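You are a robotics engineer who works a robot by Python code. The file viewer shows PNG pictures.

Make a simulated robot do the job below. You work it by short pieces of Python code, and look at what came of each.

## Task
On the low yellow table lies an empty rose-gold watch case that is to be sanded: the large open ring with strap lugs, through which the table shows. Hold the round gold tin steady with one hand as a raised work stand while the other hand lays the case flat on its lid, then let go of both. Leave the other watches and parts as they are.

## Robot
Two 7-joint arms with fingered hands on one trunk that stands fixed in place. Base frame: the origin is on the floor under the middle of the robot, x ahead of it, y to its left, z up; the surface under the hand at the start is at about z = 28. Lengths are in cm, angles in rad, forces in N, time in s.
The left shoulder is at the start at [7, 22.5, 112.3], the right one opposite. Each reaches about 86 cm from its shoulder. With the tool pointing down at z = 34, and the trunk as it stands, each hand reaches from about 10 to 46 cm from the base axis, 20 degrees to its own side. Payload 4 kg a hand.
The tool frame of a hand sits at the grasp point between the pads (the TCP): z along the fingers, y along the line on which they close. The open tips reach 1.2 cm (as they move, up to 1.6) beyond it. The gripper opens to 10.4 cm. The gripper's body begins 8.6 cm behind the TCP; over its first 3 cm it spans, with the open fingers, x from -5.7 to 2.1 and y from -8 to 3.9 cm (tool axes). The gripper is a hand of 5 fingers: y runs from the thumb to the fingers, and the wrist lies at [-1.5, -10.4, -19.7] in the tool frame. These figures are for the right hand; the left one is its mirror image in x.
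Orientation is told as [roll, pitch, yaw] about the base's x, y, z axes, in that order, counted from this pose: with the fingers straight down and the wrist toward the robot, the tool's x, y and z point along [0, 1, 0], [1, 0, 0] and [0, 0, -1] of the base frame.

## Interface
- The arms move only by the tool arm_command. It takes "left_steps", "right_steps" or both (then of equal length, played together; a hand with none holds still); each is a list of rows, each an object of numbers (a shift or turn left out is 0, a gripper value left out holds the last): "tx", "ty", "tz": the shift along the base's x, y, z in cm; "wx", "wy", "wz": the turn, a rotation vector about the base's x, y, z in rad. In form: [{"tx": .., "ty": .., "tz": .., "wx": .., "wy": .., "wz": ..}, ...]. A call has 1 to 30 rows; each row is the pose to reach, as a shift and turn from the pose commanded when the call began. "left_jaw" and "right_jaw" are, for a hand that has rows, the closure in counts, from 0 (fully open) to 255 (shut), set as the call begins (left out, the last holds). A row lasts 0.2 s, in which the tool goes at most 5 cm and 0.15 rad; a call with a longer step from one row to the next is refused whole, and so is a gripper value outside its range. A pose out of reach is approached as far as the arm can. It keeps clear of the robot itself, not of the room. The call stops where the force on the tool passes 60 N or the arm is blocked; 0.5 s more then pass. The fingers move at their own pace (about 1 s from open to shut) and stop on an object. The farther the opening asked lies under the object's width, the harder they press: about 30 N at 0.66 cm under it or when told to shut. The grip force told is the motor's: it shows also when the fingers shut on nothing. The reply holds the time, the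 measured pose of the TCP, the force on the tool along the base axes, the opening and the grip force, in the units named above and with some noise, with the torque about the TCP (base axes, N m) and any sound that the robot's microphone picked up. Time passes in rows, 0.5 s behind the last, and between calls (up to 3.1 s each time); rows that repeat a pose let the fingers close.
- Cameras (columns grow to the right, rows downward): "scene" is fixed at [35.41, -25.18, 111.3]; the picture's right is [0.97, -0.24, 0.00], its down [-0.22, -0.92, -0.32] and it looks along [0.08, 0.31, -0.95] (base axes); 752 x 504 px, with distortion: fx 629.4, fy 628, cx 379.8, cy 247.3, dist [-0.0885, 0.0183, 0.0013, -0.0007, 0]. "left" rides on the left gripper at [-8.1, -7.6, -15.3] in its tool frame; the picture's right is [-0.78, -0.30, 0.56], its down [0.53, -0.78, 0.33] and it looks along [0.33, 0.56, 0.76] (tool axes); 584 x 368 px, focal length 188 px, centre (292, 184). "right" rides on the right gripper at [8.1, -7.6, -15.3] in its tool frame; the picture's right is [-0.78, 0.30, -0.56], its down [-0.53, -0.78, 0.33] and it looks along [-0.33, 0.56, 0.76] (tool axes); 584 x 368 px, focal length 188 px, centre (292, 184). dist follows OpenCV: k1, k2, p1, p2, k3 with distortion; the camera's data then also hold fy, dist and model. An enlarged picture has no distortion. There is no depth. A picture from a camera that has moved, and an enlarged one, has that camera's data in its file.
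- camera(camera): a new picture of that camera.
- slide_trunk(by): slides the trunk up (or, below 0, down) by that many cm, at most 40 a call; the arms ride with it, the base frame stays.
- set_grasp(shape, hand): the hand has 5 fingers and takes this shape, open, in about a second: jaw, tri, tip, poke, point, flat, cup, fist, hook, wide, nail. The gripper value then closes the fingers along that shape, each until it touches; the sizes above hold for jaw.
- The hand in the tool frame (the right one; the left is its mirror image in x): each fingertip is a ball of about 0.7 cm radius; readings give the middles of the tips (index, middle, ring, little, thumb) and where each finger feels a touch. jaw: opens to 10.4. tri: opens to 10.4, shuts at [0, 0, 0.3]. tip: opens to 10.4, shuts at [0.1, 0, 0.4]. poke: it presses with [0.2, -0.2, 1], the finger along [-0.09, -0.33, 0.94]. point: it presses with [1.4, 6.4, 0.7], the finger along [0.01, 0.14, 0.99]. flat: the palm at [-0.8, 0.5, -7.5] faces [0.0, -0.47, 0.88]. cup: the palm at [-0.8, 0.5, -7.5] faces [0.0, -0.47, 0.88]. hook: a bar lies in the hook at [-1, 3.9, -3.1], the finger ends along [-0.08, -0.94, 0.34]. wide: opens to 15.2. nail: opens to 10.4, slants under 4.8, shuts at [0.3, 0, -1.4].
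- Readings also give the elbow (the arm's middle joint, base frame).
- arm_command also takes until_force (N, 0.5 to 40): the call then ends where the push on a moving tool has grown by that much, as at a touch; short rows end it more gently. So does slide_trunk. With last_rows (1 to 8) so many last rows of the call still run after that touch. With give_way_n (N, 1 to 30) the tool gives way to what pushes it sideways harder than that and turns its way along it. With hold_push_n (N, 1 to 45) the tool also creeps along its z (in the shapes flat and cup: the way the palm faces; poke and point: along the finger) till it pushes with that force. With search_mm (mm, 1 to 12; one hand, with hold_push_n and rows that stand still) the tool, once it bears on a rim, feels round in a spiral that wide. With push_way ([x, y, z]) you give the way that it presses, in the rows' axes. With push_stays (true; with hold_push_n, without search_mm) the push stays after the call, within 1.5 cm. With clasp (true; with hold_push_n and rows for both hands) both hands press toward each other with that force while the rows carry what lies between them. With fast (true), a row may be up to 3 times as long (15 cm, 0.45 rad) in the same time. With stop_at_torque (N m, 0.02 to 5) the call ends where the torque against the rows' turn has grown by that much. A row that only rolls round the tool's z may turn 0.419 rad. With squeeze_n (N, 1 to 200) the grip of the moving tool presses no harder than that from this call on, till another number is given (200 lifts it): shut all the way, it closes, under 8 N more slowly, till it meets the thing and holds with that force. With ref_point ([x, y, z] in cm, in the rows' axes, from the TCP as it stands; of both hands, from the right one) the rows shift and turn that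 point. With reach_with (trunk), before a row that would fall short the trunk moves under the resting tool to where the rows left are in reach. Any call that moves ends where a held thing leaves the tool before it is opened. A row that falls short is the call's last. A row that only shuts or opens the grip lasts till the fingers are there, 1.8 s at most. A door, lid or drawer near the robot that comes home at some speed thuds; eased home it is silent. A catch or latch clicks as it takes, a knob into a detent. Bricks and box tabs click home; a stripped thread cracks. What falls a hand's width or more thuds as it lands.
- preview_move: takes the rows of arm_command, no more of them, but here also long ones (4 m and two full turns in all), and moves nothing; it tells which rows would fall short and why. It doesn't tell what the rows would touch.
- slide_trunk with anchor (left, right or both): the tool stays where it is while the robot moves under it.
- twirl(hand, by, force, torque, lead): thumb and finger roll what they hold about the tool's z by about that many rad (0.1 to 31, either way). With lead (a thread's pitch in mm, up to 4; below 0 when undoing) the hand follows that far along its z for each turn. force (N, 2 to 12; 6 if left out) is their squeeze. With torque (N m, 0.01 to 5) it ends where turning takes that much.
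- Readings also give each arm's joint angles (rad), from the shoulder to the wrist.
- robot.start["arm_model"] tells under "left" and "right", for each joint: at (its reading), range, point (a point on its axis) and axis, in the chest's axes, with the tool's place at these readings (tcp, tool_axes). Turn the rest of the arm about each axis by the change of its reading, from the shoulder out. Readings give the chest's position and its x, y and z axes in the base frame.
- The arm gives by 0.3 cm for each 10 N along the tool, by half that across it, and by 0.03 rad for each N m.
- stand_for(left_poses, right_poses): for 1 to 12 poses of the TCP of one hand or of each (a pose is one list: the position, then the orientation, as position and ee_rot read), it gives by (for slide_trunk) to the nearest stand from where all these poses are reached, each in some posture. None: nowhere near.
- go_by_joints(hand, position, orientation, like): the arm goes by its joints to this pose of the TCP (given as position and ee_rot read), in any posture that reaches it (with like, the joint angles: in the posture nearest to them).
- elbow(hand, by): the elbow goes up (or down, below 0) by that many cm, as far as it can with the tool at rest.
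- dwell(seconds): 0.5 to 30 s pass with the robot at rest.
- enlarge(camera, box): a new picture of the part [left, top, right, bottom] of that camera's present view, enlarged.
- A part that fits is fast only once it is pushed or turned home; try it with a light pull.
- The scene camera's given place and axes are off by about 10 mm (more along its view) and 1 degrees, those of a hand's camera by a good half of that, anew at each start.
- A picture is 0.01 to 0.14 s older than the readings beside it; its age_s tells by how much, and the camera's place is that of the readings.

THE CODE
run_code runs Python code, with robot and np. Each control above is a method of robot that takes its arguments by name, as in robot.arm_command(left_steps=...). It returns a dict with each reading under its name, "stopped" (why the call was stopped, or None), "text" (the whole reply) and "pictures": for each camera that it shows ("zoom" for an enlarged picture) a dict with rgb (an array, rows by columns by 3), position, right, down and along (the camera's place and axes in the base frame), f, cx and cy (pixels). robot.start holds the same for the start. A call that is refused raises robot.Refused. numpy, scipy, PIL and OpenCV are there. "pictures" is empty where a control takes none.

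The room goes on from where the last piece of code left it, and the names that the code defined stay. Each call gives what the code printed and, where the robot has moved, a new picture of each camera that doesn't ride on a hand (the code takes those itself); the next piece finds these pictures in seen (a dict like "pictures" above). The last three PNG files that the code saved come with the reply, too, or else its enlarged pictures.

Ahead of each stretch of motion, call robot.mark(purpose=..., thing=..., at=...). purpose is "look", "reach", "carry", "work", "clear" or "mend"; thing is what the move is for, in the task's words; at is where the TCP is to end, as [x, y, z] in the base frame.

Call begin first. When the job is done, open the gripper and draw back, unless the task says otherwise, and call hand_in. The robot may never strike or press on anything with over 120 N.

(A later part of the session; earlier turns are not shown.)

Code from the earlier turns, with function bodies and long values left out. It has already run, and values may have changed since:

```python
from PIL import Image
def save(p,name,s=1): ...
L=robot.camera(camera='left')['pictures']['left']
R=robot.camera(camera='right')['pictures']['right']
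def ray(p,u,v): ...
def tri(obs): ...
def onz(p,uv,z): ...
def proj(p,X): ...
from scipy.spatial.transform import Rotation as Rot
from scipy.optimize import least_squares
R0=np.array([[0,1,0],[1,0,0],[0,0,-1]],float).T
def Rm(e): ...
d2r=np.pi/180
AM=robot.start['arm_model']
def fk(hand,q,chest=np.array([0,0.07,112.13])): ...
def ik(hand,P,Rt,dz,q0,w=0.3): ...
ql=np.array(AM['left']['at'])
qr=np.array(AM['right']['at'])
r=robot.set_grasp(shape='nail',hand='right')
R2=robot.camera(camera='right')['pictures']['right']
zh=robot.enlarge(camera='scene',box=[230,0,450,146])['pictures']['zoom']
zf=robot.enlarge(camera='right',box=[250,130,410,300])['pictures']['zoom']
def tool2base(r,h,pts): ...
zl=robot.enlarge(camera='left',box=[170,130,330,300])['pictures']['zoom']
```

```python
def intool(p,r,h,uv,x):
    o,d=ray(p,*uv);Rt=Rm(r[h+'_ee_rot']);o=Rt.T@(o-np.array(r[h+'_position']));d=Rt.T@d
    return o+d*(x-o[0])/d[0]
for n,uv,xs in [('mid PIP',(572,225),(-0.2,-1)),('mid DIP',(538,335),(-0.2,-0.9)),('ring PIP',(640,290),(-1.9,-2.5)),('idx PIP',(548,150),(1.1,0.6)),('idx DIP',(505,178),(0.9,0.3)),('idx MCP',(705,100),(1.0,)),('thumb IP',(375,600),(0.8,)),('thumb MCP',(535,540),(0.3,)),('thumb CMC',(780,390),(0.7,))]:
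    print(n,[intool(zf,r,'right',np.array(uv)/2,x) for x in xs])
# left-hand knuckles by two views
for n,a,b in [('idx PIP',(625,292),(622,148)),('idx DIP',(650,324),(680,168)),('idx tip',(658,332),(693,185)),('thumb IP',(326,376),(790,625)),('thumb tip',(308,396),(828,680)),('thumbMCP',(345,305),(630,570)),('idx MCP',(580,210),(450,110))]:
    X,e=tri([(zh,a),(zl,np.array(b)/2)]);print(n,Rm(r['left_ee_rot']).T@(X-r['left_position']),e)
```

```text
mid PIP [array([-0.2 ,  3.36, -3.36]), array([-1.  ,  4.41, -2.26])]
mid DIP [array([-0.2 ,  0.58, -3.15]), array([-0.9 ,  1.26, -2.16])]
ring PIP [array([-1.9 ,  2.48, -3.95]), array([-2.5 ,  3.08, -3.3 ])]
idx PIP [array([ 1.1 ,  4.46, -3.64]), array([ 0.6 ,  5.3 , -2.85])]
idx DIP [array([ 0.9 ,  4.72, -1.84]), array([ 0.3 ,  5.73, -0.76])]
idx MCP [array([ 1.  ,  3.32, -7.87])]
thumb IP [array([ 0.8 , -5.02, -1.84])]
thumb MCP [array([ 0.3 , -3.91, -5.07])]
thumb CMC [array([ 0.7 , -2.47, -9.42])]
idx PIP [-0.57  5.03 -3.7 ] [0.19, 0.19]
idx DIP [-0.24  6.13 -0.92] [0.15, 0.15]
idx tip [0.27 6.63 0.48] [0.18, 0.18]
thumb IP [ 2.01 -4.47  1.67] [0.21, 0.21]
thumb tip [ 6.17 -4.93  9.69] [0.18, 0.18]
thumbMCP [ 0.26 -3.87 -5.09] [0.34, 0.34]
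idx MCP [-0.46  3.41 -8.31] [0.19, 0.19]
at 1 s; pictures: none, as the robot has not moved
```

```python
def caps(shape,op):
    h=op/2+0.7;k=(h-2.7)/3.1
    C=[]
    def chain(n,ps,rs):
        for i in range(len(ps)-1): C.append((n+str(i),np.array(ps[i],float),np.array(ps[i+1],float),rs[i]))
    ix=0 if shape=='nail' else 0.8
    chain('idx',[(0.8,3.3,-7.9),(0.7,4.3+0.7*k,-3.4),(ix+0.1,h+0.7-0.9*k,-1.0),(ix,h,0.35)],[1.0,0.9,0.75])
    if shape=='nail': chain('mid',[(-1,3.7,-7.7),(-0.9,3.8,-2.8),(-0.9,0.9,-2.7),(-0.9,-0.27,-4.3)],[1.0,0.9,0.75])
    else: chain('mid',[(-1,3.7,-7.7),(-1,5.3+1.1*k,-3.4),(-0.9,h+1.2-0.7*k,-1.0),(-0.85,h,0.35)],[1.0,0.9,0.75])
    chain('ring',[(-2.8,3.3,-7.9),(-2.6,3.2,-3.4),(-2.5,0.4,-3.4),(-2.4,-0.75,-4.96)],[1.0,0.9,0.75])
    chain('lit',[(-4.5,2.5,-8.3),(-4.2,2.3,-4.4),(-3.9,0.1,-4.2),(-3.67,-0.95,-5.5)],[0.95,0.85,0.7])
    chain('th',[(0.5,-2.4,-9.2),(0.3,-3.2-0.7*k,-5.1),(0,-h-0.3+1.1*k,-1.6),(0,-h,0.2)],[1.7,1.0,0.8])
    for x in (0.7,-1.7,-4.1): chain('palm',[(x,2.4,-8.5),(x*0.8-0.3,-5,-12.5)],[1.7])
    chain('wr',[(-1.5,-6,-13.8),(-1.5,-10.4,-19.7)],[4.3])
    chain('cam',[(8.9,-8.2,-16.2),(8.1,-7.6,-15.3)],[2.0]);chain('brk',[(8.6,-8,-16.2),(0,-8,-17)],[0.9])
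    return C
def place(C,h,P,e):
    Rt=Rm(e);m=np.array([-1,1,1]) if h=='left' else np.ones(3)
    S=[];N=[]
    for n,a,b,rr in C:
        for t in np.linspace(0,1,7): S.append(np.r_[P+Rt@((a+(b-a)*t)*m),rr]);N.append(n)
    return np.array(S),N
def clr(A,B):
    D=np.linalg.norm(A[0][:,None,:3]-B[0][None,:,:3],axis=2)-A[0][:,None,3]-B[0][None,:,3]
    i,j=np.unravel_index(D.argmin(),D.shape);return round(D.min(),1),A[1][i],B[1][j]
TZ=27.55;TIN=np.array([47.6,-4.06]);TH=2.75
def tinclr(A,skip=('idx2','mid2','th2','idx1','mid1','th1')):
    S,N=A;rr=np.linalg.norm(S[:,:2]-TIN,axis=1)-3.53;zz=S[:,2]-TZ-TH
    d=np.where((rr>0)&(zz>0),np.hypot(rr,zz),np.maximum(rr,zz))-S[:,3]
    d=np.where([n in skip for n in N],9,d);t=S[:,2]-S[:,3]-TZ
    return round(d.min(),1),N[d.argmin()],round(t.min(),1),N[t.argmin()]
for a in (35,45,50,55):
  for yl in (-15,0,15):
    lean=np.array([-np.sin(yl*d2r),np.cos(yl*d2r)])
    A=place(caps('tri',7),'left',np.r_[TIN+0.7*lean,TZ+1.9],[-a*d2r,0,yl*d2r])
    out=[]
    for ar in (0,15):
      for yr in (25,40,52,70):
        B=place(caps('nail',4),'right',np.r_[TIN,TZ+TH+1.0],[ar*d2r,0,yr*d2r])
        c=clr(A,B);out.append(f'{ar}/{yr}:{c[0]} {c[1]}-{c[2]}')
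    print(a,yl,tinclr(A),' | '.join(out))
```

```text
35 -15 (np.float64(0.4), 'ring1', np.float64(0.4), 'mid2') 0/25:-0.9 idx0-idx0 | 0/40:-1.1 palm0-idx0 | 0/52:-1.0 palm0-idx0 | 0/70:-0.9 palm0-mid0 | 15/25:-1.1 idx0-idx0 | 15/40:-1.0 idx0-mid0 | 15/52:-1.0 idx0-mid0 | 15/70:-1.5 idx0-ring0
35 0 (np.float64(0.4), 'ring1', np.float64(0.4), 'mid2') 0/25:-1.2 cam0-cam0 | 0/40:-0.9 idx0-idx0 | 0/52:-1.1 palm0-idx0 | 0/70:-0.9 palm0-idx0 | 15/25:-1.5 cam0-cam0 | 15/40:-1.1 idx0-idx0 | 15/52:-0.9 idx0-mid0 | 15/70:-1.1 idx0-ring0
35 15 (np.float64(0.4), 'ring1', np.float64(0.4), 'mid2') 0/25:-2.4 cam0-brk0 | 0/40:-1.2 cam0-cam0 | 0/52:-1.0 idx0-idx0 | 0/70:-1.1 palm0-idx0 | 15/25:-3.6 cam0-cam0 | 15/40:-1.5 cam0-cam0 | 15/52:-1.0 idx0-idx0 | 15/70:-1.0 idx0-mid0
45 -15 (np.float64(0.5), 'ring1', np.float64(0.3), 'mid2') 0/25:-0.4 idx0-idx0 | 0/40:-0.2 idx0-mid0 | 0/52:-0.1 palm0-idx0 | 0/70:-0.2 idx0-ring0 | 15/25:-0.2 idx0-idx1 | 15/40:-0.4 idx0-mid0 | 15/52:-0.5 idx0-mid0 | 15/70:-1.0 idx0-ring0
45 0 (np.float64(0.5), 'ring1', np.float64(0.3), 'mid2') 0/25:-1.2 cam0-cam0 | 0/40:-0.4 idx0-idx0 | 0/52:-0.2 idx0-mid0 | 0/70:0.0 palm0-idx0 | 15/25:-0.2 idx1-idx1 | 15/40:-0.2 idx0-idx1 | 15/52:-0.4 idx0-mid0 | 15/70:-0.4 idx0-mid0
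45 15 (np.float64(0.5), 'ring1', np.float64(0.3), 'mid2') 0/25:-2.8 cam0-cam0 | 0/40:-1.2 cam0-cam0 | 0/52:-0.4 idx0-idx0 | 0/70:-0.2 idx0-mid0 | 15/25:-0.5 cam0-cam0 | 15/40:-0.2 idx1-idx1 | 15/52:-0.2 idx0-idx1 | 15/70:-0.4 idx0-mid0
50 -15 (np.float64(0.5), 'ring1', np.float64(0.3), 'mid2') 0/25:-0.0 idx0-idx0 | 0/40:0.1 idx0-mid0 | 0/52:0.2 idx0-mid0 | 0/70:0.2 idx0-ring0 | 15/25:0.0 idx0-idx1 | 15/40:-0.1 idx0-mid0 | 15/52:-0.2 idx0-mid0 | 15/70:-0.6 idx0-ring0
50 0 (np.float64(0.5), 'ring1', np.float64(0.3), 'mid2') 0/25:-0.1 cam0-cam0 | 0/40:-0.0 idx0-idx0 | 0/52:0.1 idx0-mid0 | 0/70:0.3 idx0-mid0 | 15/25:-0.1 idx1-idx1 | 15/40:0.0 idx0-idx1 | 15/52:-0.0 idx0-mid0 | 15/70:-0.2 idx0-mid0
50 15 (np.float64(0.5), 'ring1', np.float64(0.3), 'mid2') 0/25:-3.0 cam0-cam0 | 0/40:-0.1 cam0-cam0 | 0/52:-0.0 idx0-idx0 | 0/70:0.1 idx0-mid0 | 15/25:0.1 idx1-idx1 | 15/40:-0.1 idx1-idx1 | 15/52:0.1 idx0-idx1 | 15/70:-0.1 idx0-mid0
55 -15 (np.float64(0.5), 'ring1', np.float64(0.0), 'lit0') 0/25:0.3 idx0-idx1 | 0/40:0.5 idx0-mid0 | 0/52:0.5 idx0-mid0 | 0/70:0.6 idx0-ring0 | 15/25:0.2 idx1-idx1 | 15/40:0.2 idx0-mid0 | 15/52:0.1 idx0-mid0 | 15/70:-0.2 idx0-ring0
55 0 (np.float64(0.5), 'ring1', np.float64(0.0), 'lit0') 0/25:0.1 idx1-idx1 | 0/40:0.3 idx0-idx1 | 0/52:0.5 idx0-mid0 | 0/70:0.6 idx0-mid0 | 15/25:0.0 idx1-idx1 | 15/40:0.2 idx1-idx1 | 15/52:0.3 idx0-mid0 | 15/70:0.1 idx0-mid0
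55 15 (np.float64(0.5), 'ring1', np.float64(0.0), 'lit0') 0/25:-1.6 cam0-cam0 | 0/40:0.1 idx1-idx1 | 0/52:0.3 idx0-idx1 | 0/70:0.5 idx0-mid0 | 15/25:0.1 idx1-idx2 | 15/40:0.0 idx1-idx1 | 15/52:0.2 idx1-idx1 | 15/70:0.2 idx0-mid0
at 1 s; pictures: none, as the robot has not moved
```

```python
res=[]
CL=caps('tri',7);CR=caps('nail',4.6)
for a in (40,45,50):
  for off in (0.7,1.0):
    A=place(CL,'left',np.r_[TIN+[0,off],TZ+1.85],[-a*d2r,0,0])
    for ar in (-20,-10,0,10,20,30,40):
      row=[]
      for yr in range(-60,181,15):
        c=min((clr(A,place(CR,'right',np.r_[TIN,TZ+TH+1.0+dz],[ar*d2r,0,yr*d2r])) for dz in (0,2)),key=lambda t:t[0])
        row.append(c[0]);res.append((c,a,off,ar,yr))
      if off==1.0 and a in(45,50): print(a,off,ar,' '.join(f'{x:5.1f}' for x in row))
print('yr        ',' '.join(f'{x:5d}' for x in range(-60,181,15)))
res.sort(key=lambda t:-t[0][0])
for t in res[:15]: print(t)
```

```text
45 1.0 -20  -0.1  -0.7  -2.9  -4.9  -4.4  -2.1  -0.7  -0.5  -0.3  -0.4  -1.1  -1.4  -1.0  -0.5  -0.2  -0.0   0.1
45 1.0 -10  -1.1  -2.9  -4.1  -3.4  -2.4  -1.1  -0.4  -0.1  -0.1   0.1  -0.6  -1.1  -1.0  -0.6  -0.3  -0.1   0.1
45 1.0 0  -3.5  -4.1  -2.8  -1.1  -2.1  -2.6  -0.2  -0.2  -0.1   0.1  -0.0  -0.8  -0.9  -0.7  -0.6  -0.7  -0.7
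45 1.0 10  -5.0  -2.7  -0.4  -1.5  -2.8  -0.9  -0.2  -0.2  -0.2  -0.1  -0.5  -0.6  -1.0  -1.4  -1.3  -1.2  -1.5
45 1.0 20  -2.9  -0.4  -0.9  -1.3   0.0  -0.1  -0.2  -0.2  -0.4  -0.5  -1.0  -1.1  -1.8  -2.1  -2.5  -2.1  -2.2
45 1.0 30  -1.2  -1.0  -0.5  -0.0   0.1  -0.1  -0.3  -0.2  -0.6  -0.9  -1.5  -1.6  -1.7  -2.2  -2.4  -2.7  -3.2
45 1.0 40  -1.8  -0.5  -0.2  -0.0   0.1  -0.1  -0.3  -0.3  -0.8  -1.3  -1.7  -1.5  -2.0  -2.3  -3.0  -3.2  -3.0
50 1.0 -20   0.2  -1.0  -3.0  -4.1  -2.8  -0.7  -0.3   0.1   0.3  -0.0  -0.8  -0.9  -0.7  -0.3  -0.1   0.1   0.2
50 1.0 -10  -1.1  -2.5  -3.0  -1.8  -2.2  -2.0  -0.0   0.2   0.4   0.6  -0.3  -0.7  -0.7  -0.3  -0.1   0.1   0.2
50 1.0 0  -2.9  -2.8  -1.2  -0.6  -3.3  -1.8  -0.1   0.2   0.3   0.6   0.2  -0.4  -0.6  -0.3  -0.2  -0.2  -0.1
50 1.0 10  -3.4  -1.2  -0.1  -1.4  -1.3  -0.1  -0.1   0.1   0.2   0.2  -0.1  -0.1  -0.5  -0.8  -0.6  -0.8  -1.1
50 1.0 20  -1.6   0.1  -0.2   0.1   0.1  -0.1  -0.1   0.1  -0.1  -0.2  -0.7  -0.8  -1.4  -1.6  -1.7  -1.3  -1.8
50 1.0 30  -0.0   0.1  -0.1   0.1   0.1  -0.1  -0.2   0.0  -0.3  -0.6  -1.2  -1.2  -1.7  -1.7  -2.3  -2.9  -2.6
50 1.0 40  -0.4   0.0  -0.1   0.1   0.1  -0.1  -0.3  -0.1  -0.5  -1.1  -1.5  -1.7  -1.7  -2.3  -2.3  -2.4  -2.6
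yr           -60   -45   -30   -15     0    15    30    45    60    75    90   105   120   135   150   165   180
((np.float64(0.6), 'th0', 'idx0'), 50, 1.0, -10, 75)
((np.float64(0.6), 'idx0', 'mid0'), 50, 1.0, 0, 75)
((np.float64(0.4), 'palm0', 'idx0'), 50, 0.7, -10, 75)
((np.float64(0.4), 'idx0', 'ring0'), 50, 0.7, 0, 75)
((np.float64(0.4), 'palm0', 'idx0'), 50, 1.0, -10, 60)
((np.float64(0.3), 'palm0', 'idx0'), 50, 1.0, -20, 60)
((np.float64(0.3), 'idx0', 'mid0'), 50, 1.0, 0, 60)
((np.float64(0.2), 'th0', 'th1'), 50, 1.0, -20, -60)
((np.float64(0.2), 'idx2', 'th2'), 50, 1.0, -20, 180)
((np.float64(0.2), 'idx0', 'idx0'), 50, 1.0, -10, 45)
((np.float64(0.2), 'idx2', 'th2'), 50, 1.0, -10, 180)
((np.float64(0.2), 'idx0', 'idx0'), 50, 1.0, 0, 45)
((np.float64(0.2), 'th0', 'idx0'), 50, 1.0, 0, 90)
((np.float64(0.2), 'idx0', 'mid0'), 50, 1.0, 10, 60)
((np.float64(0.2), 'idx0', 'ring0'), 50, 1.0, 10, 75)
at 1 s; pictures: none, as the robot has not moved
```

```python
for dz,dh in ((-31,-11),):
    for h,q0 in (('left',ql),('right',qr)):
        P=np.array(r[h+'_position'])+[0,0,dh];print(h,ik(h,P,R0,dz,q0)[:2])
robot.mark(purpose='reach',thing='round gold tin',at=[47.6,-3.2,29.4])
r=robot.set_grasp(shape='tri',hand='left');print(r['left_fingertips'])
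robot.mark(purpose='reach',thing='round gold tin and rose-gold watch case',at=[42.7,11.1,39.8])
r=robot.slide_trunk(by=-11);print(r['stopped'],r['left_position'],r['right_position'])
r=robot.slide_trunk(by=-20,anchor='both');print(r['text'])
r1=r
L1=robot.camera(camera='left')['pictures']['left'];R1=robot.camera(camera='right')['pictures']['right']
save(L1,'a.png',2);save(R1,'b.png',2)
```

```text
left (array([ 0.03,  0.29, -0.57,  2.12, -0.12, -1.45,  0.64]), np.float64(0.004470291555715124))
right (array([-0.24,  1.21, -0.37,  2.46,  0.31, -1.14,  1.09]), np.float64(0.8099681171324394))
[[-0.79, 5.78, 0.32], [0.93, 5.92, 0.4], [2.49, -0.71, -5.05], [3.59, -0.87, -5.55], [0.0, -5.92, 0.15]]
None [42.58, 11.24, 39.74] [34.76, -27.04, 45.49]
time_s: 6.7
left_position: [42.45, 11.48, 39.85]
left_ee_rot: [-0.011, -0.002, 0.001]
left_force: [-0.8, 0.7, 1.1]
left_torque: [-0.01, -0.03, -0.01]
left_opening: 10.19
left_grip_force: 0.0
left_shape: tri
left_fingertips: [[-0.79, 5.78, 0.32], [0.93, 5.92, 0.4], [2.53, -0.71, -5.53], [3.61, -0.77, -6.11], [0.0, -5.99, 0.2]]
left_joint angles: [-0.047, 0.293, -0.611, 1.812, -0.211, -1.098, 0.744]
left_elbow: [7.29, 31.1, 60.79]
right_position: [33.72, -26.03, 45.35]
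right_ee_rot: [0.014, 0.019, -0.003]
right_force: [-1.1, 0.7, 0.5]
right_torque: [-0.01, -0.02, -0.01]
right_opening: 10.4
right_grip_force: 0.2
right_shape: nail
right_fingertips: [[0.03, 5.79, 0.22], [-0.88, -0.28, -4.68], [-2.57, -0.63, -5.45], [-3.76, -0.85, -6.07], [-0.05, -6.03, 0.21]]
right_joint angles: [-0.33, 0.967, -0.504, 2.187, 0.038, -0.932, 1.045]
right_elbow: [2.56, -49.18, 73.29]
the right forearm leant on something, up to 87 N
trunk travel left (down, up): [-42.1, 51.9]
chest position: [-0.25, 1.02, 92.57]
chest axes: [[1.0, 0.0008, 0.0035], [-0.0007, 0.9999, -0.0125], [-0.0035, 0.0125, 0.9999]]
hardest press of base, trunk or arm so far: 85 N
stops so far: 1
stopped: the arm was blocked (right forearm on something outside, right, 0.73 m up); the commanded pose is now the measured one
the right hand was carried 1.4 cm aside
at 7 s; hardest press of base, trunk or arm so far: 85 N; pictures: scene, a.png, b.png
```

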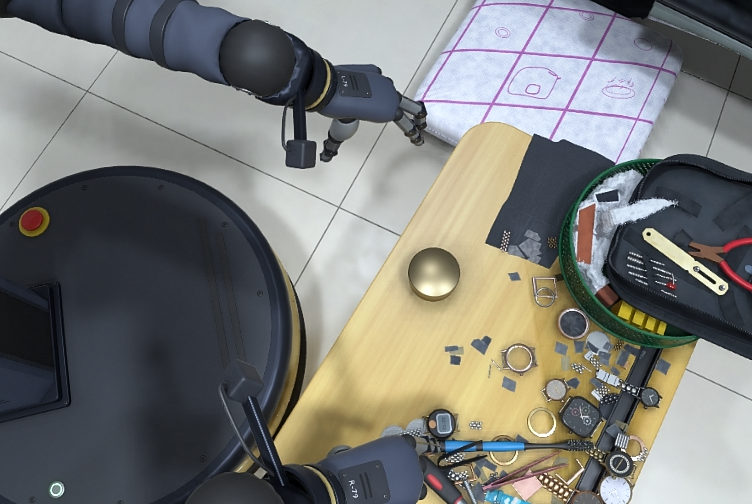

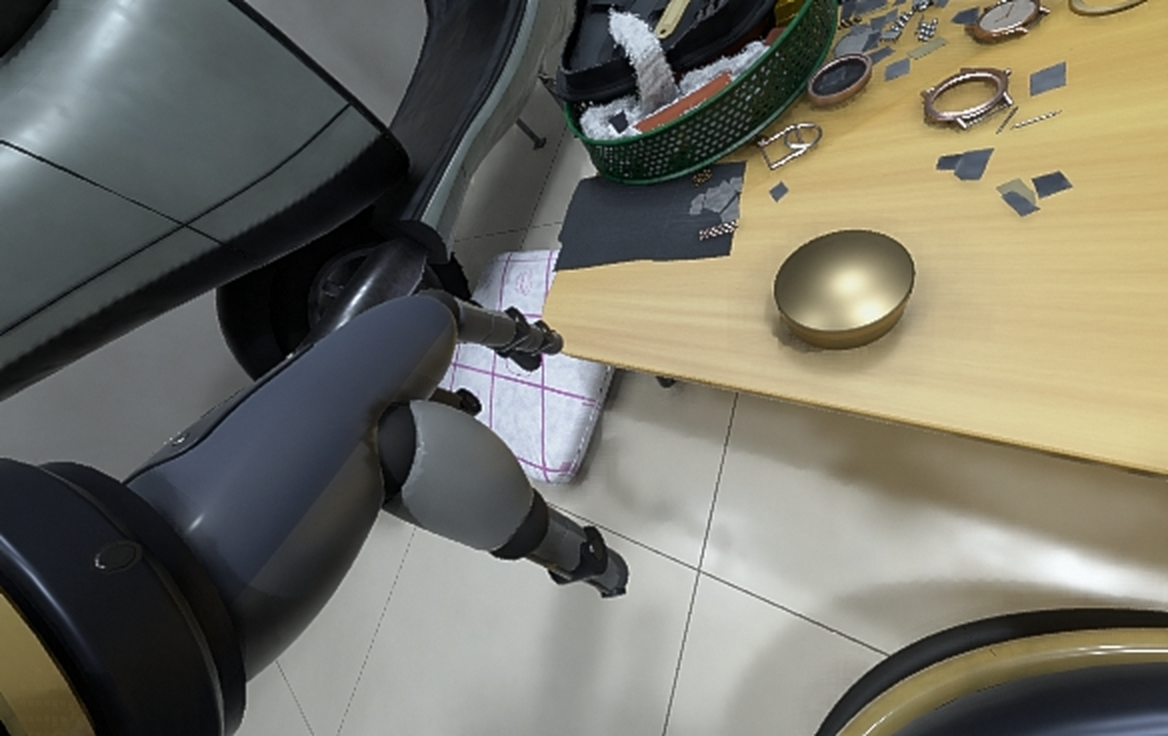

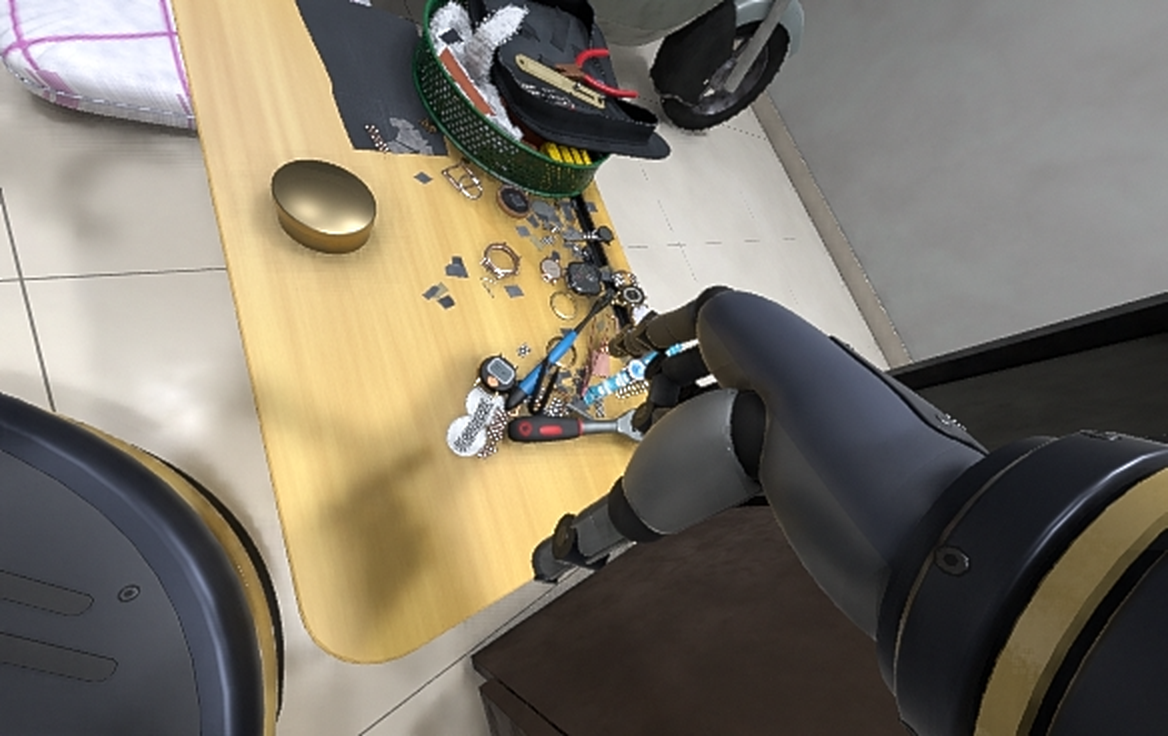

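```python
def bright(p,name,g=0.45,s=2):
    a=(np.asarray(p['rgb'])/255.)**g*255
    im=Image.fromarray(a.astype(np.uint8));im.resize((im.width*s,im.height*s),Image.LANCZOS).save(name)
bright(R,'a.png');bright(R1,'b.png')
for n,a,b in [('corner1',(433,648),(472,658)),('corner2',(437,672),(480,686))]:
    print(n,tri([(R,np.array(a)/2),(R1,np.array(b)/2)]),onz(R,np.array(a)/2,0),onz(R1,np.array(b)/2,0))
for a in [(433,648),(500,597),(540,572),(470,735)]: print(a,onz(R,np.array(a)/2,0))
for a in [(1088,316),(890,375),(1168,435)]: print(a,ray(R,*(np.array(a)/2)))
for a in [(1168,288),(885,375)]: print(a,ray(R1,*(np.array(a)/2)))
print(fk('right',r['right_joint angles'],np.array(r['chest position']))[2])
```

```text
corner1 (array([ 19.15, -42.3 ,   2.82]), [0.06, 0.06]) [ 18.88 -43.27   0.  ] [ 18.73 -43.47   0.  ]
corner2 (array([ 17.37, -42.81,   6.99]), [0.0, 0.0]) [ 16.32 -45.4    0.  ] [ 16.2  -46.04   0.  ]
(433, 648) [ 18.88 -43.27   0.  ]
(500, 597) [ 28.21 -50.81   0.  ]
(540, 572) [ 34.22 -56.73   0.  ]
(470, 735) [ 10.45 -54.27   0.  ]
(1088, 316) (array([ 27.13, -18.83,  71.64]), array([ 0.63, -0.77,  0.02]))
(890, 375) (array([ 27.13, -18.83,  71.64]), array([ 0.61, -0.76, -0.25]))
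(1168, 435) (array([ 27.13, -18.83,  71.64]), array([ 0.47, -0.88,  0.02]))
(1168, 288) (array([ 26.38, -17.97,  60.73]), array([ 0.64, -0.77,  0.07]))
(885, 375) (array([ 26.38, -17.97,  60.73]), array([ 0.6 , -0.75, -0.27]))
[[  6.74 -14.47  92.58]
 [  6.74 -21.47  92.58]
 [  4.92 -29.62  87.26]
 [  2.07 -48.09  73.54]
 [  9.3  -42.18  69.64]
 [ 23.58 -27.43  64.83]
 [ 26.81 -27.32  60.38]]
at 7 s; hardest press of base, trunk or arm so far: 85 N; pictures: a.png, b.png
```

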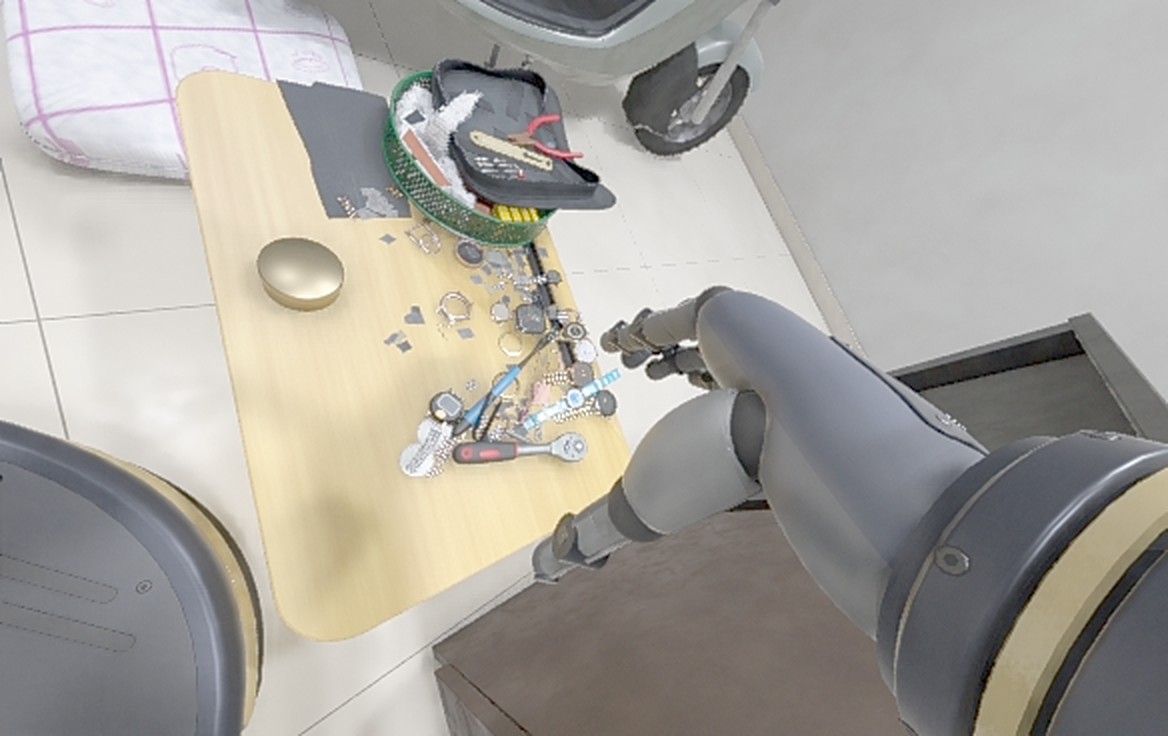

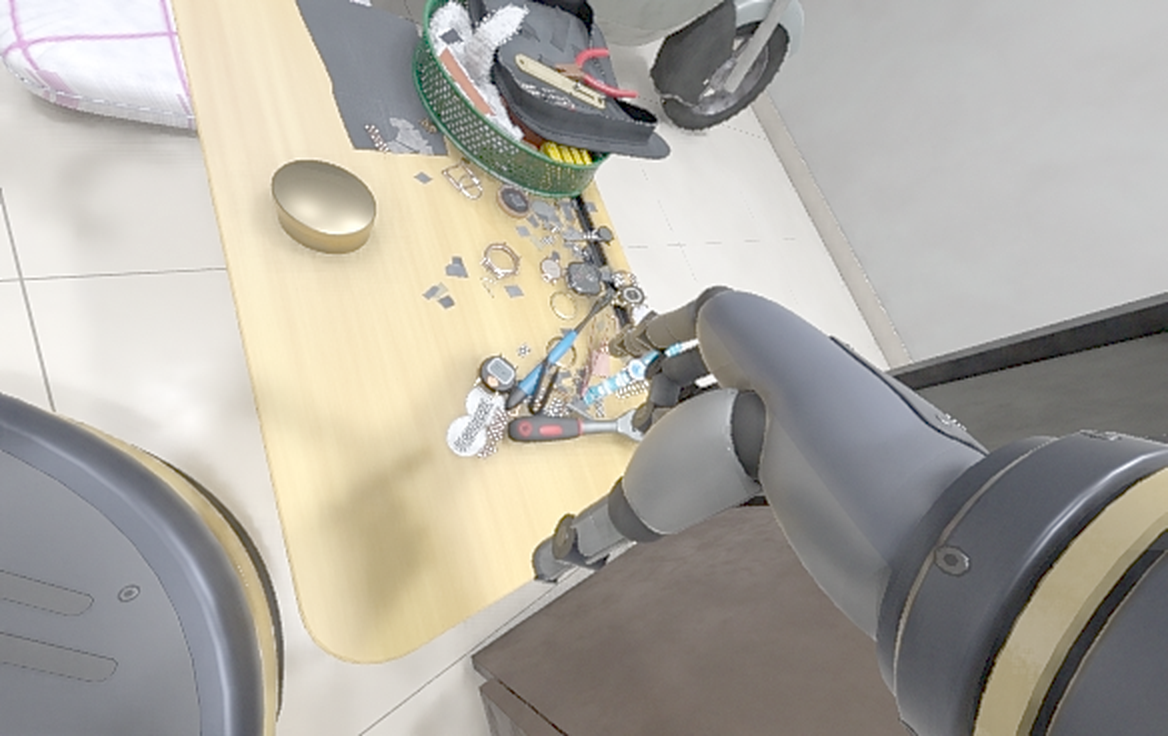

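```python
for n,a,b in [('panel tip',(452,200),(410,160)),('seam cross',(291,277),(185,222)),('seam end',(105,201),(0,142)),('seam2',(415,160),(350,105)),('seam3',(335,299),(228,243))]:
    print(n,tri([(L,np.array(a)/2),(L1,np.array(b)/2)]))
CC=np.array([18.9,-43.3]);n1=np.array([0.659,0.752]);n2=np.array([-0.752,0.659])
def cab(pts):
    pts=np.atleast_2d(pts)
    d=np.stack([(pts[:,:2]-CC)@n1,(pts[:,:2]-CC)@n2,pts[:,2]-75],1)
    return np.linalg.norm(np.maximum(d,0),axis=1)+np.minimum(d.max(1),0)
def armclr(q,ch):
    p,_,J=fk('right',q,ch);t=np.linspace(0,1,15)[:,None]
    return round(min(cab(J[1]+(J[3]-J[1])*t).min(),cab(J[3]+(J[5]-J[3])*t).min()),1)
print('contact clearance',armclr(r['right_joint angles'],np.array(r['chest position'])))
from scipy.spatial.transform import Slerp
def rows_to(r,h,way,n):
    """way: list of (P,euler); n: rows per leg"""
    P0=np.array(r[h+'_position']);Q0=Rot.from_matrix(Rm(r[h+'_ee_rot']));rows=[];Pa,Qa=P0,Q0
    for (P,e),k in zip(way,n):
        Q=Rot.from_matrix(Rm(e));sl=Slerp([0,1],Rot.concatenate([Qa,Q]))
        for t in np.arange(1,k+1)/k:
            p=Pa+(np.array(P)-Pa)*t-P0;w=(sl(t)*Q0.inv()).as_rotvec()
            rows.append(dict(zip(['tx','ty','tz','wx','wy','wz'],map(float,np.r_[p,w]))))
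        Pa,Qa=np.array(P),Q
    return rows
print(robot.preview_move(right_steps=rows_to(r,'right',[([55.6,-17.9,34],[0,0,52*d2r]),([55.6,-17.9,28],[0,0,52*d2r]),([55.6,-17.9,35],[0,0,52*d2r])],[10,3,2]))['text'])
print(robot.preview_move(left_steps=rows_to(r,'left',[([47.6,1,33],[-52*d2r,0,0]),([47.6,-3.2,29.4],[-52*d2r,0,0])],[10,3]))['text'])
```

```text
panel tip (array([119.81,  33.86,  30.9 ]), [0.23, 0.23])
seam cross (array([86.01, 45.32, 53.12]), [0.1, 0.1])
seam end (array([120.57,  75.1 ,  72.3 ]), [0.51, 0.51])
seam2 (array([107.46,  28.47,  44.83]), [0.25, 0.25])
seam3 (array([78.06, 39.  , 50.11]), [0.13, 0.13])
contact clearance 8.2
every row is in reach
right fingertips at the last pose, as now bent (base frame): [[59.3, -13.7, 34.4], [56.3, -19.1, 39.3], [57.3, -20.4, 40.1], [58.2, -21.2, 40.7], [52.1, -23.0, 34.4]]
every row is in reach
left fingertips at the last pose, as now bent (base frame): [[53.5, -4.2, 29.8], [53.6, -3.3, 28.4], [47.0, 2.4, 30.9], [46.9, 3.5, 30.4], [41.7, -3.6, 29.3]]
at 7 s; hardest press of base, trunk or arm so far: 85 N; pictures: scene
```

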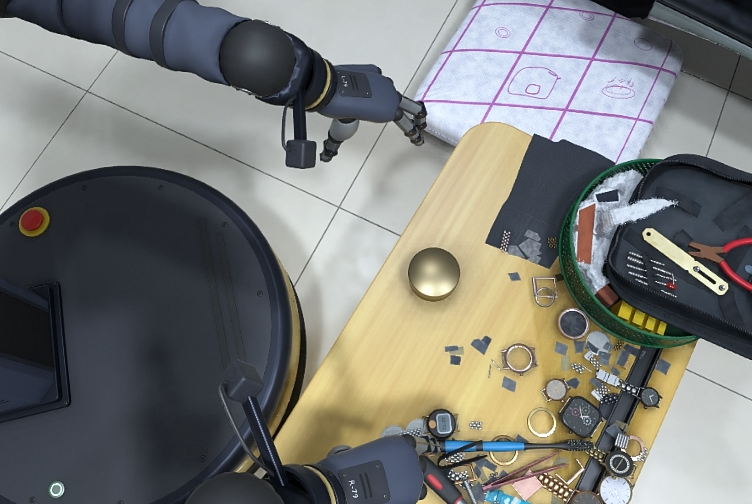

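```python
ch=np.array(r['chest position']);q=np.array(r['right_joint angles'])
_,_,J=fk('right',q,ch);ax=(J[5]-J[1]);ax/=np.linalg.norm(ax)
t=np.linspace(0,1,15)[:,None];out=[]
for th in np.arange(-0.8,0.81,0.1):
    E=J[1]+Rot.from_rotvec(ax*th).apply(J[3]-J[1])
    c=min(cab(J[1]+(E-J[1])*t).min(),cab(E+(J[5]-E)*t).min());out.append((E[2]-J[3][2],c));print(round(th,1),E,round(c,1))
ok=[c for dz,c in out if -9<dz<-3]
print(ok)
if min(ok)>9:
    robot.mark(purpose='mend',thing='right elbow clear of the cabinet',at=r['right_position'])
    r=robot.elbow(hand='right',by=-8);print(r['text'])
    print(armclr(r['right_joint angles'],np.array(r['chest position'])))
```

```text
-0.8 [ 19.93 -50.81  84.96] 3.5
-0.7 [ 17.59 -51.4   83.66] 2.1
-0.6 [ 15.23 -51.73  82.3 ] 1.3
-0.5 [ 12.88 -51.78  80.89] 1.8
-0.4 [ 10.56 -51.56  79.43] 2.5
-0.3 [  8.3  -51.08  77.96] 3.6
-0.2 [  6.11 -50.34  76.47] 5.2
-0.1 [  4.03 -49.34  75.  ] 7.1
-0.0 [  2.07 -48.09  73.54] 8.2
0.1 [  0.25 -46.61  72.12] 9.3
0.2 [ -1.41 -44.92  70.74] 10.3
0.3 [ -2.9  -43.02  69.43] 11.4
0.4 [ -4.2  -40.94  68.2 ] 12.2
0.5 [ -5.29 -38.7   67.06] 13.1
0.6 [ -6.17 -36.32  66.01] 13.9
0.7 [ -6.83 -33.82  65.08] 14.6
0.8 [ -7.25 -31.24  64.26] 15.2
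[np.float64(11.354974970463896), np.float64(12.226454340600972), np.float64(13.11676505356864), np.float64(13.867845721864228), np.float64(14.604626756879172)]
time_s: 8.3
left_position: [42.73, 11.38, 39.73]
left_ee_rot: [-0.01, -0.001, 0.001]
left_force: [-0.6, 0.3, -0.7]
left_torque: [0.0, -0.02, 0.01]
left_opening: 10.19
left_grip_force: 0.1
left_shape: tri
left_fingertips: [[-0.79, 5.78, 0.32], [0.93, 5.92, 0.4], [2.53, -0.71, -5.53], [3.61, -0.77, -6.11], [0.0, -5.99, 0.2]]
left_joint angles: [-0.047, 0.293, -0.611, 1.815, -0.209, -1.101, 0.742]
left_elbow: [7.05, 31.0, 60.49]
right_position: [33.89, -25.91, 45.17]
right_ee_rot: [0.016, 0.016, -0.004]
right_force: [-0.4, -1.1, 0.2]
right_torque: [-0.03, 0.02, -0.01]
right_opening: 10.4
right_grip_force: 0.0
right_shape: nail
right_fingertips: [[0.03, 5.79, 0.22], [-0.88, -0.28, -4.68], [-2.57, -0.63, -5.45], [-3.76, -0.85, -6.07], [-0.05, -6.03, 0.21]]
right_joint angles: [-0.339, 0.967, -0.503, 2.189, 0.028, -0.925, 1.056]
right_elbow: [2.21, -49.05, 73.66]
right hand out of reach, approached as far as the arm can: row 1
the right forearm leant on something, up to 64 N
trunk travel left (down, up): [-42.0, 52.0]
chest position: [0.05, 1.04, 92.39]
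chest axes: [[1.0, 0.0002, -0.0003], [-0.0002, 0.9999, -0.0127], [0.0003, 0.0127, 0.9999]]
hardest press of base, trunk or arm so far: 85 N
stops so far: 2
stopped (right hand): the arm was blocked (forearm on something outside); the commanded pose is now the measured one
8.2
at 8 s; hardest press of base, trunk or arm so far: 85 N; pictures: scene
```

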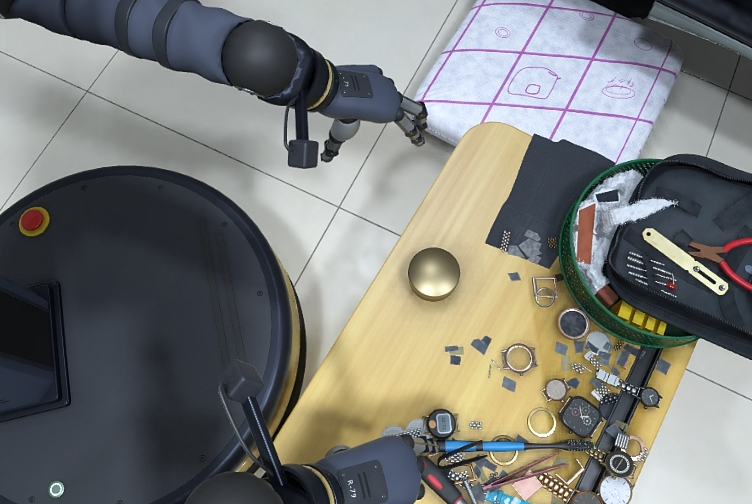

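```python
for nm,box in (('a.png',[200,230,460,368]),('b.png',[400,110,584,250])):
    z=robot.enlarge(camera='right',box=box)['pictures']['zoom'];bright(z,nm,0.4,2);print({k:(v if k!='rgb' else v.shape) for k,v in z.items()})
    if nm=='a.png': zc=z
```

```text
{'position': array([ 26.43, -17.99,  60.51]), 'right': array([ 0.3 , -0.79,  0.54]), 'down': array([-0.78, -0.53, -0.33]), 'along': array([ 0.54, -0.32, -0.78]), 'f': 422.8, 'cx': 206.6, 'cy': -45.3, 'age_s': 0.023, 'rgb': (368, 584, 3)}
{'position': array([ 26.43, -17.99,  60.51]), 'right': array([ 0.3 , -0.79,  0.54]), 'down': array([-0.78, -0.53, -0.33]), 'along': array([ 0.54, -0.32, -0.78]), 'f': 494.8, 'cx': -183.5, 'cy': 194.5, 'age_s': 0.023, 'rgb': (368, 584, 3)}
at 8 s; hardest press of base, trunk or arm so far: 85 N; pictures: a.png, b.png
```

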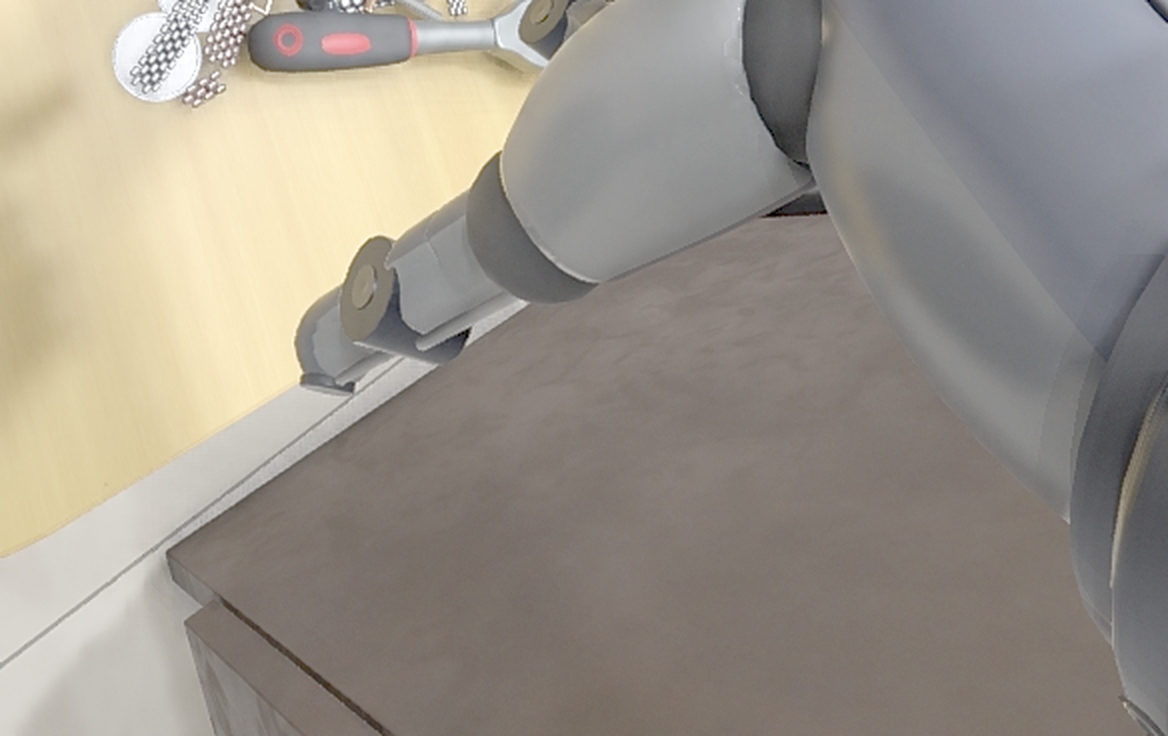

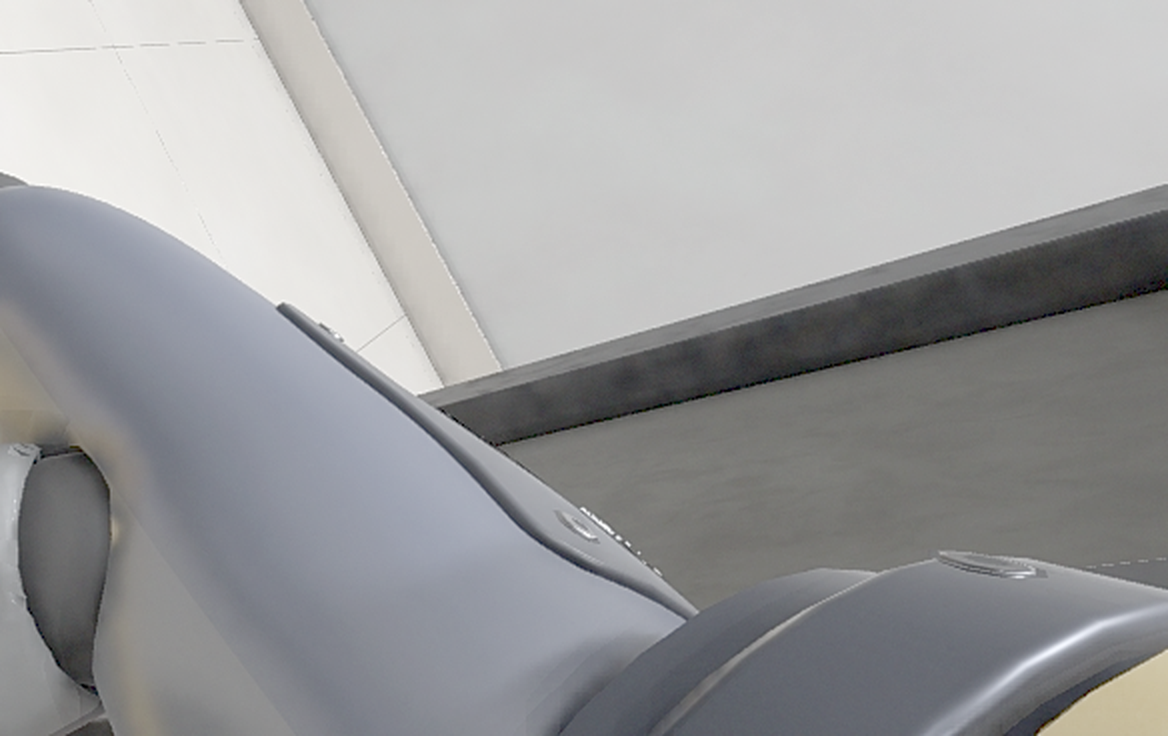

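```python
robot.mark(purpose='mend',thing='right elbow clear of the cabinet',at=r['right_position'])
r=robot.slide_trunk(by=5,anchor='both');print(r['text'])
print(armclr(r['right_joint angles'],np.array(r['chest position'])))
```

```text
time_s: 9.7
left_position: [42.47, 11.29, 39.81]
left_ee_rot: [-0.001, 0.0, 0.0]
left_force: [-0.5, 0.6, -0.6]
left_torque: [0.04, 0.0, -0.02]
left_opening: 10.19
left_grip_force: 0.1
left_shape: tri
left_fingertips: [[-0.79, 5.78, 0.32], [0.93, 5.92, 0.4], [2.53, -0.71, -5.53], [3.61, -0.77, -6.11], [0.0, -5.99, 0.2]]
left_joint angles: [-0.049, 0.267, -0.618, 1.641, -0.257, -0.946, 0.792]
left_elbow: [7.25, 29.75, 65.39]
right_position: [33.75, -26.29, 44.9]
right_ee_rot: [0.029, 0.017, -0.004]
right_force: [0.3, 1.2, 0.6]
right_torque: [0.02, -0.02, 0.02]
right_opening: 10.4
right_grip_force: 0.0
right_shape: nail
right_fingertips: [[0.03, 5.79, 0.22], [-0.88, -0.28, -4.68], [-2.57, -0.63, -5.45], [-3.76, -0.85, -6.07], [-0.05, -6.03, 0.21]]
right_joint angles: [-0.323, 0.873, -0.552, 2.03, -0.051, -0.826, 1.044]
right_elbow: [1.65, -46.95, 76.01]
the right forearm leant on something, up to 59 N
trunk travel left (down, up): [-47.0, 47.0]
chest position: [0.09, 0.04, 97.58]
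chest axes: [[1.0, -0.0001, -0.0001], [0.0001, 1.0, 0.0001], [0.0001, -0.0001, 1.0]]
hardest press of base, trunk or arm so far: 85 N
stops so far: 2
8.4
at 10 s; hardest press of base, trunk or arm so far: 85 N; pictures: scene
```

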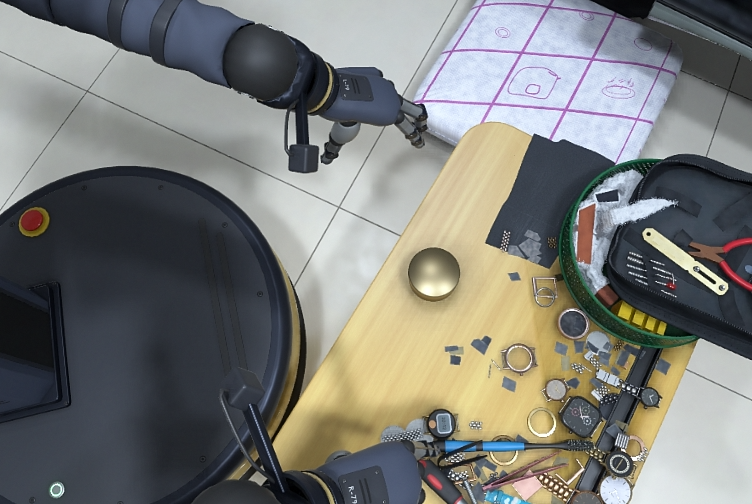

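```python
def simpath(h,q,poses):
    """poses: list of (P,R,chest); least-change IK"""
    out=[]
    for P,Rt,ch in poses:
        for it in range(6):
            p,rr,_=fk(h,q,ch);e=np.r_[P-p,30*Rot.from_matrix(Rt@rr.T).as_rotvec()]
            Jm=np.zeros((6,7))
            for i in range(7):
                dq=np.zeros(7);dq[i]=1e-4;p2,r2,_=fk(h,q+dq,ch);Jm[:,i]=np.r_[p2-p,30*Rot.from_matrix(r2@rr.T).as_rotvec()]/1e-4
            q=q+Jm.T@np.linalg.solve(Jm@Jm.T+0.5*np.eye(6),e)
        out.append(q.copy())
    return out
# check on the anchored slide
qs=simpath('right',qr.copy(),[(np.array([34.76,-27.04,45.55]),R0,np.array([0,0.07,101.13-d])) for d in np.linspace(0,3.6,6)])
print('pred',qs[-1],'seen',r['right_joint angles'])
def poses_from_rows(r,h,rows,ch):
    P0=np.array(r[h+'_position']);Q=Rm(r[h+'_ee_rot'])
    return [(P0+[w['tx'],w['ty'],w['tz']],Rot.from_rotvec([w['wx'],w['wy'],w['wz']]).as_matrix()@Q,ch) for w in rows]
ch=np.array(r['chest position']);q0=np.array(r['right_joint angles'])
def swivel(q,ch,dz):
    P,Rt,J=fk('right',q,ch);z=J[3][2]+dz
    def f(x):
        p,rr,JJ=fk('right',x,ch);return np.r_[p-P,30*Rot.from_matrix(rr@Rt.T).as_rotvec(),JJ[3][2]-z,0.01*(x-q)]
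    return least_squares(f,q).x
for dz in (0,-4,-7):
    qq=swivel(q0,ch,dz);print('swivel',dz,qq,fk('right',qq,ch)[2][3],armclr(qq,ch))
    for way,n in (([([55.6,-17.9,39],[0,0,52*d2r])],[12]),([([42,-17,43],[0,0,12*d2r]),([55.6,-17.9,39],[0,0,52*d2r])],[5,7])):
        qs=simpath('right',qq.copy(),poses_from_rows(r,'right',rows_to(r,'right',way,n),ch))
        print('   ',[float(armclr(x,ch)) for x in qs],fk('right',qs[-1],ch)[2][3],qs[-1])
```

```text
pred [-0.3   0.89 -0.55  2.03 -0.05 -0.84  1.03] seen [-0.323, 0.873, -0.552, 2.03, -0.051, -0.826, 1.044]
swivel 0 [-0.32  0.87 -0.55  2.03 -0.05 -0.83  1.04] [  1.71 -47.07  76.18] 8.4
    [7.1, 5.8, 4.7, 3.5, 2.4, 1.4, 0.3, 0.8, 2.2, 4.8, 7.4, 9.7] [ 27.33 -37.92  76.53] [ 0.75  0.55 -1.38  0.98  1.67 -0.44 -0.85]
    [8.3, 8.3, 8.2, 8.0, 7.9, 5.9, 4.0, 2.2, 1.8, 4.2, 7.1, 9.7] [ 27.32 -37.92  76.52] [ 0.75  0.55 -1.38  0.98  1.67 -0.45 -0.85]
swivel -4 [-0.48  0.59 -0.24  2.03  0.07 -0.83  0.61] [ -3.92 -40.52  72.18] 11.8
    [10.6, 9.4, 8.2, 7.0, 5.9, 4.8, 3.8, 3.0, 2.5, 3.6, 6.0, 8.9] [ 24.33 -36.25  72.99] [ 0.57  0.48 -0.96  0.98  1.36 -0.62 -0.87]
    [12.2, 12.5, 12.8, 13.0, 13.1, 10.8, 8.5, 6.5, 4.8, 4.4, 6.1, 8.9] [ 24.3  -36.22  72.96] [ 0.57  0.48 -0.96  0.98  1.36 -0.63 -0.87]
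swivel -7 [-0.52  0.29 -0.01  2.03  0.17 -0.87  0.18] [ -6.87 -32.01  69.18] 14.4
    [13.7, 12.9, 12.1, 11.2, 10.3, 9.4, 8.6, 8.0, 7.6, 7.7, 8.6, 10.6] [ 22.13 -33.18  70.18] [ 0.45  0.36 -0.59  0.98  1.11 -0.79 -0.96]
    [15.3, 16.3, 17.1, 17.8, 18.4, 16.1, 13.9, 11.9, 10.2, 9.0, 9.1, 10.7] [ 22.09 -33.11  70.13] [ 0.45  0.36 -0.59  0.98  1.11 -0.79 -0.96]
at 10 s; hardest press of base, trunk or arm so far: 85 N; pictures: none, as the robot has not moved
```

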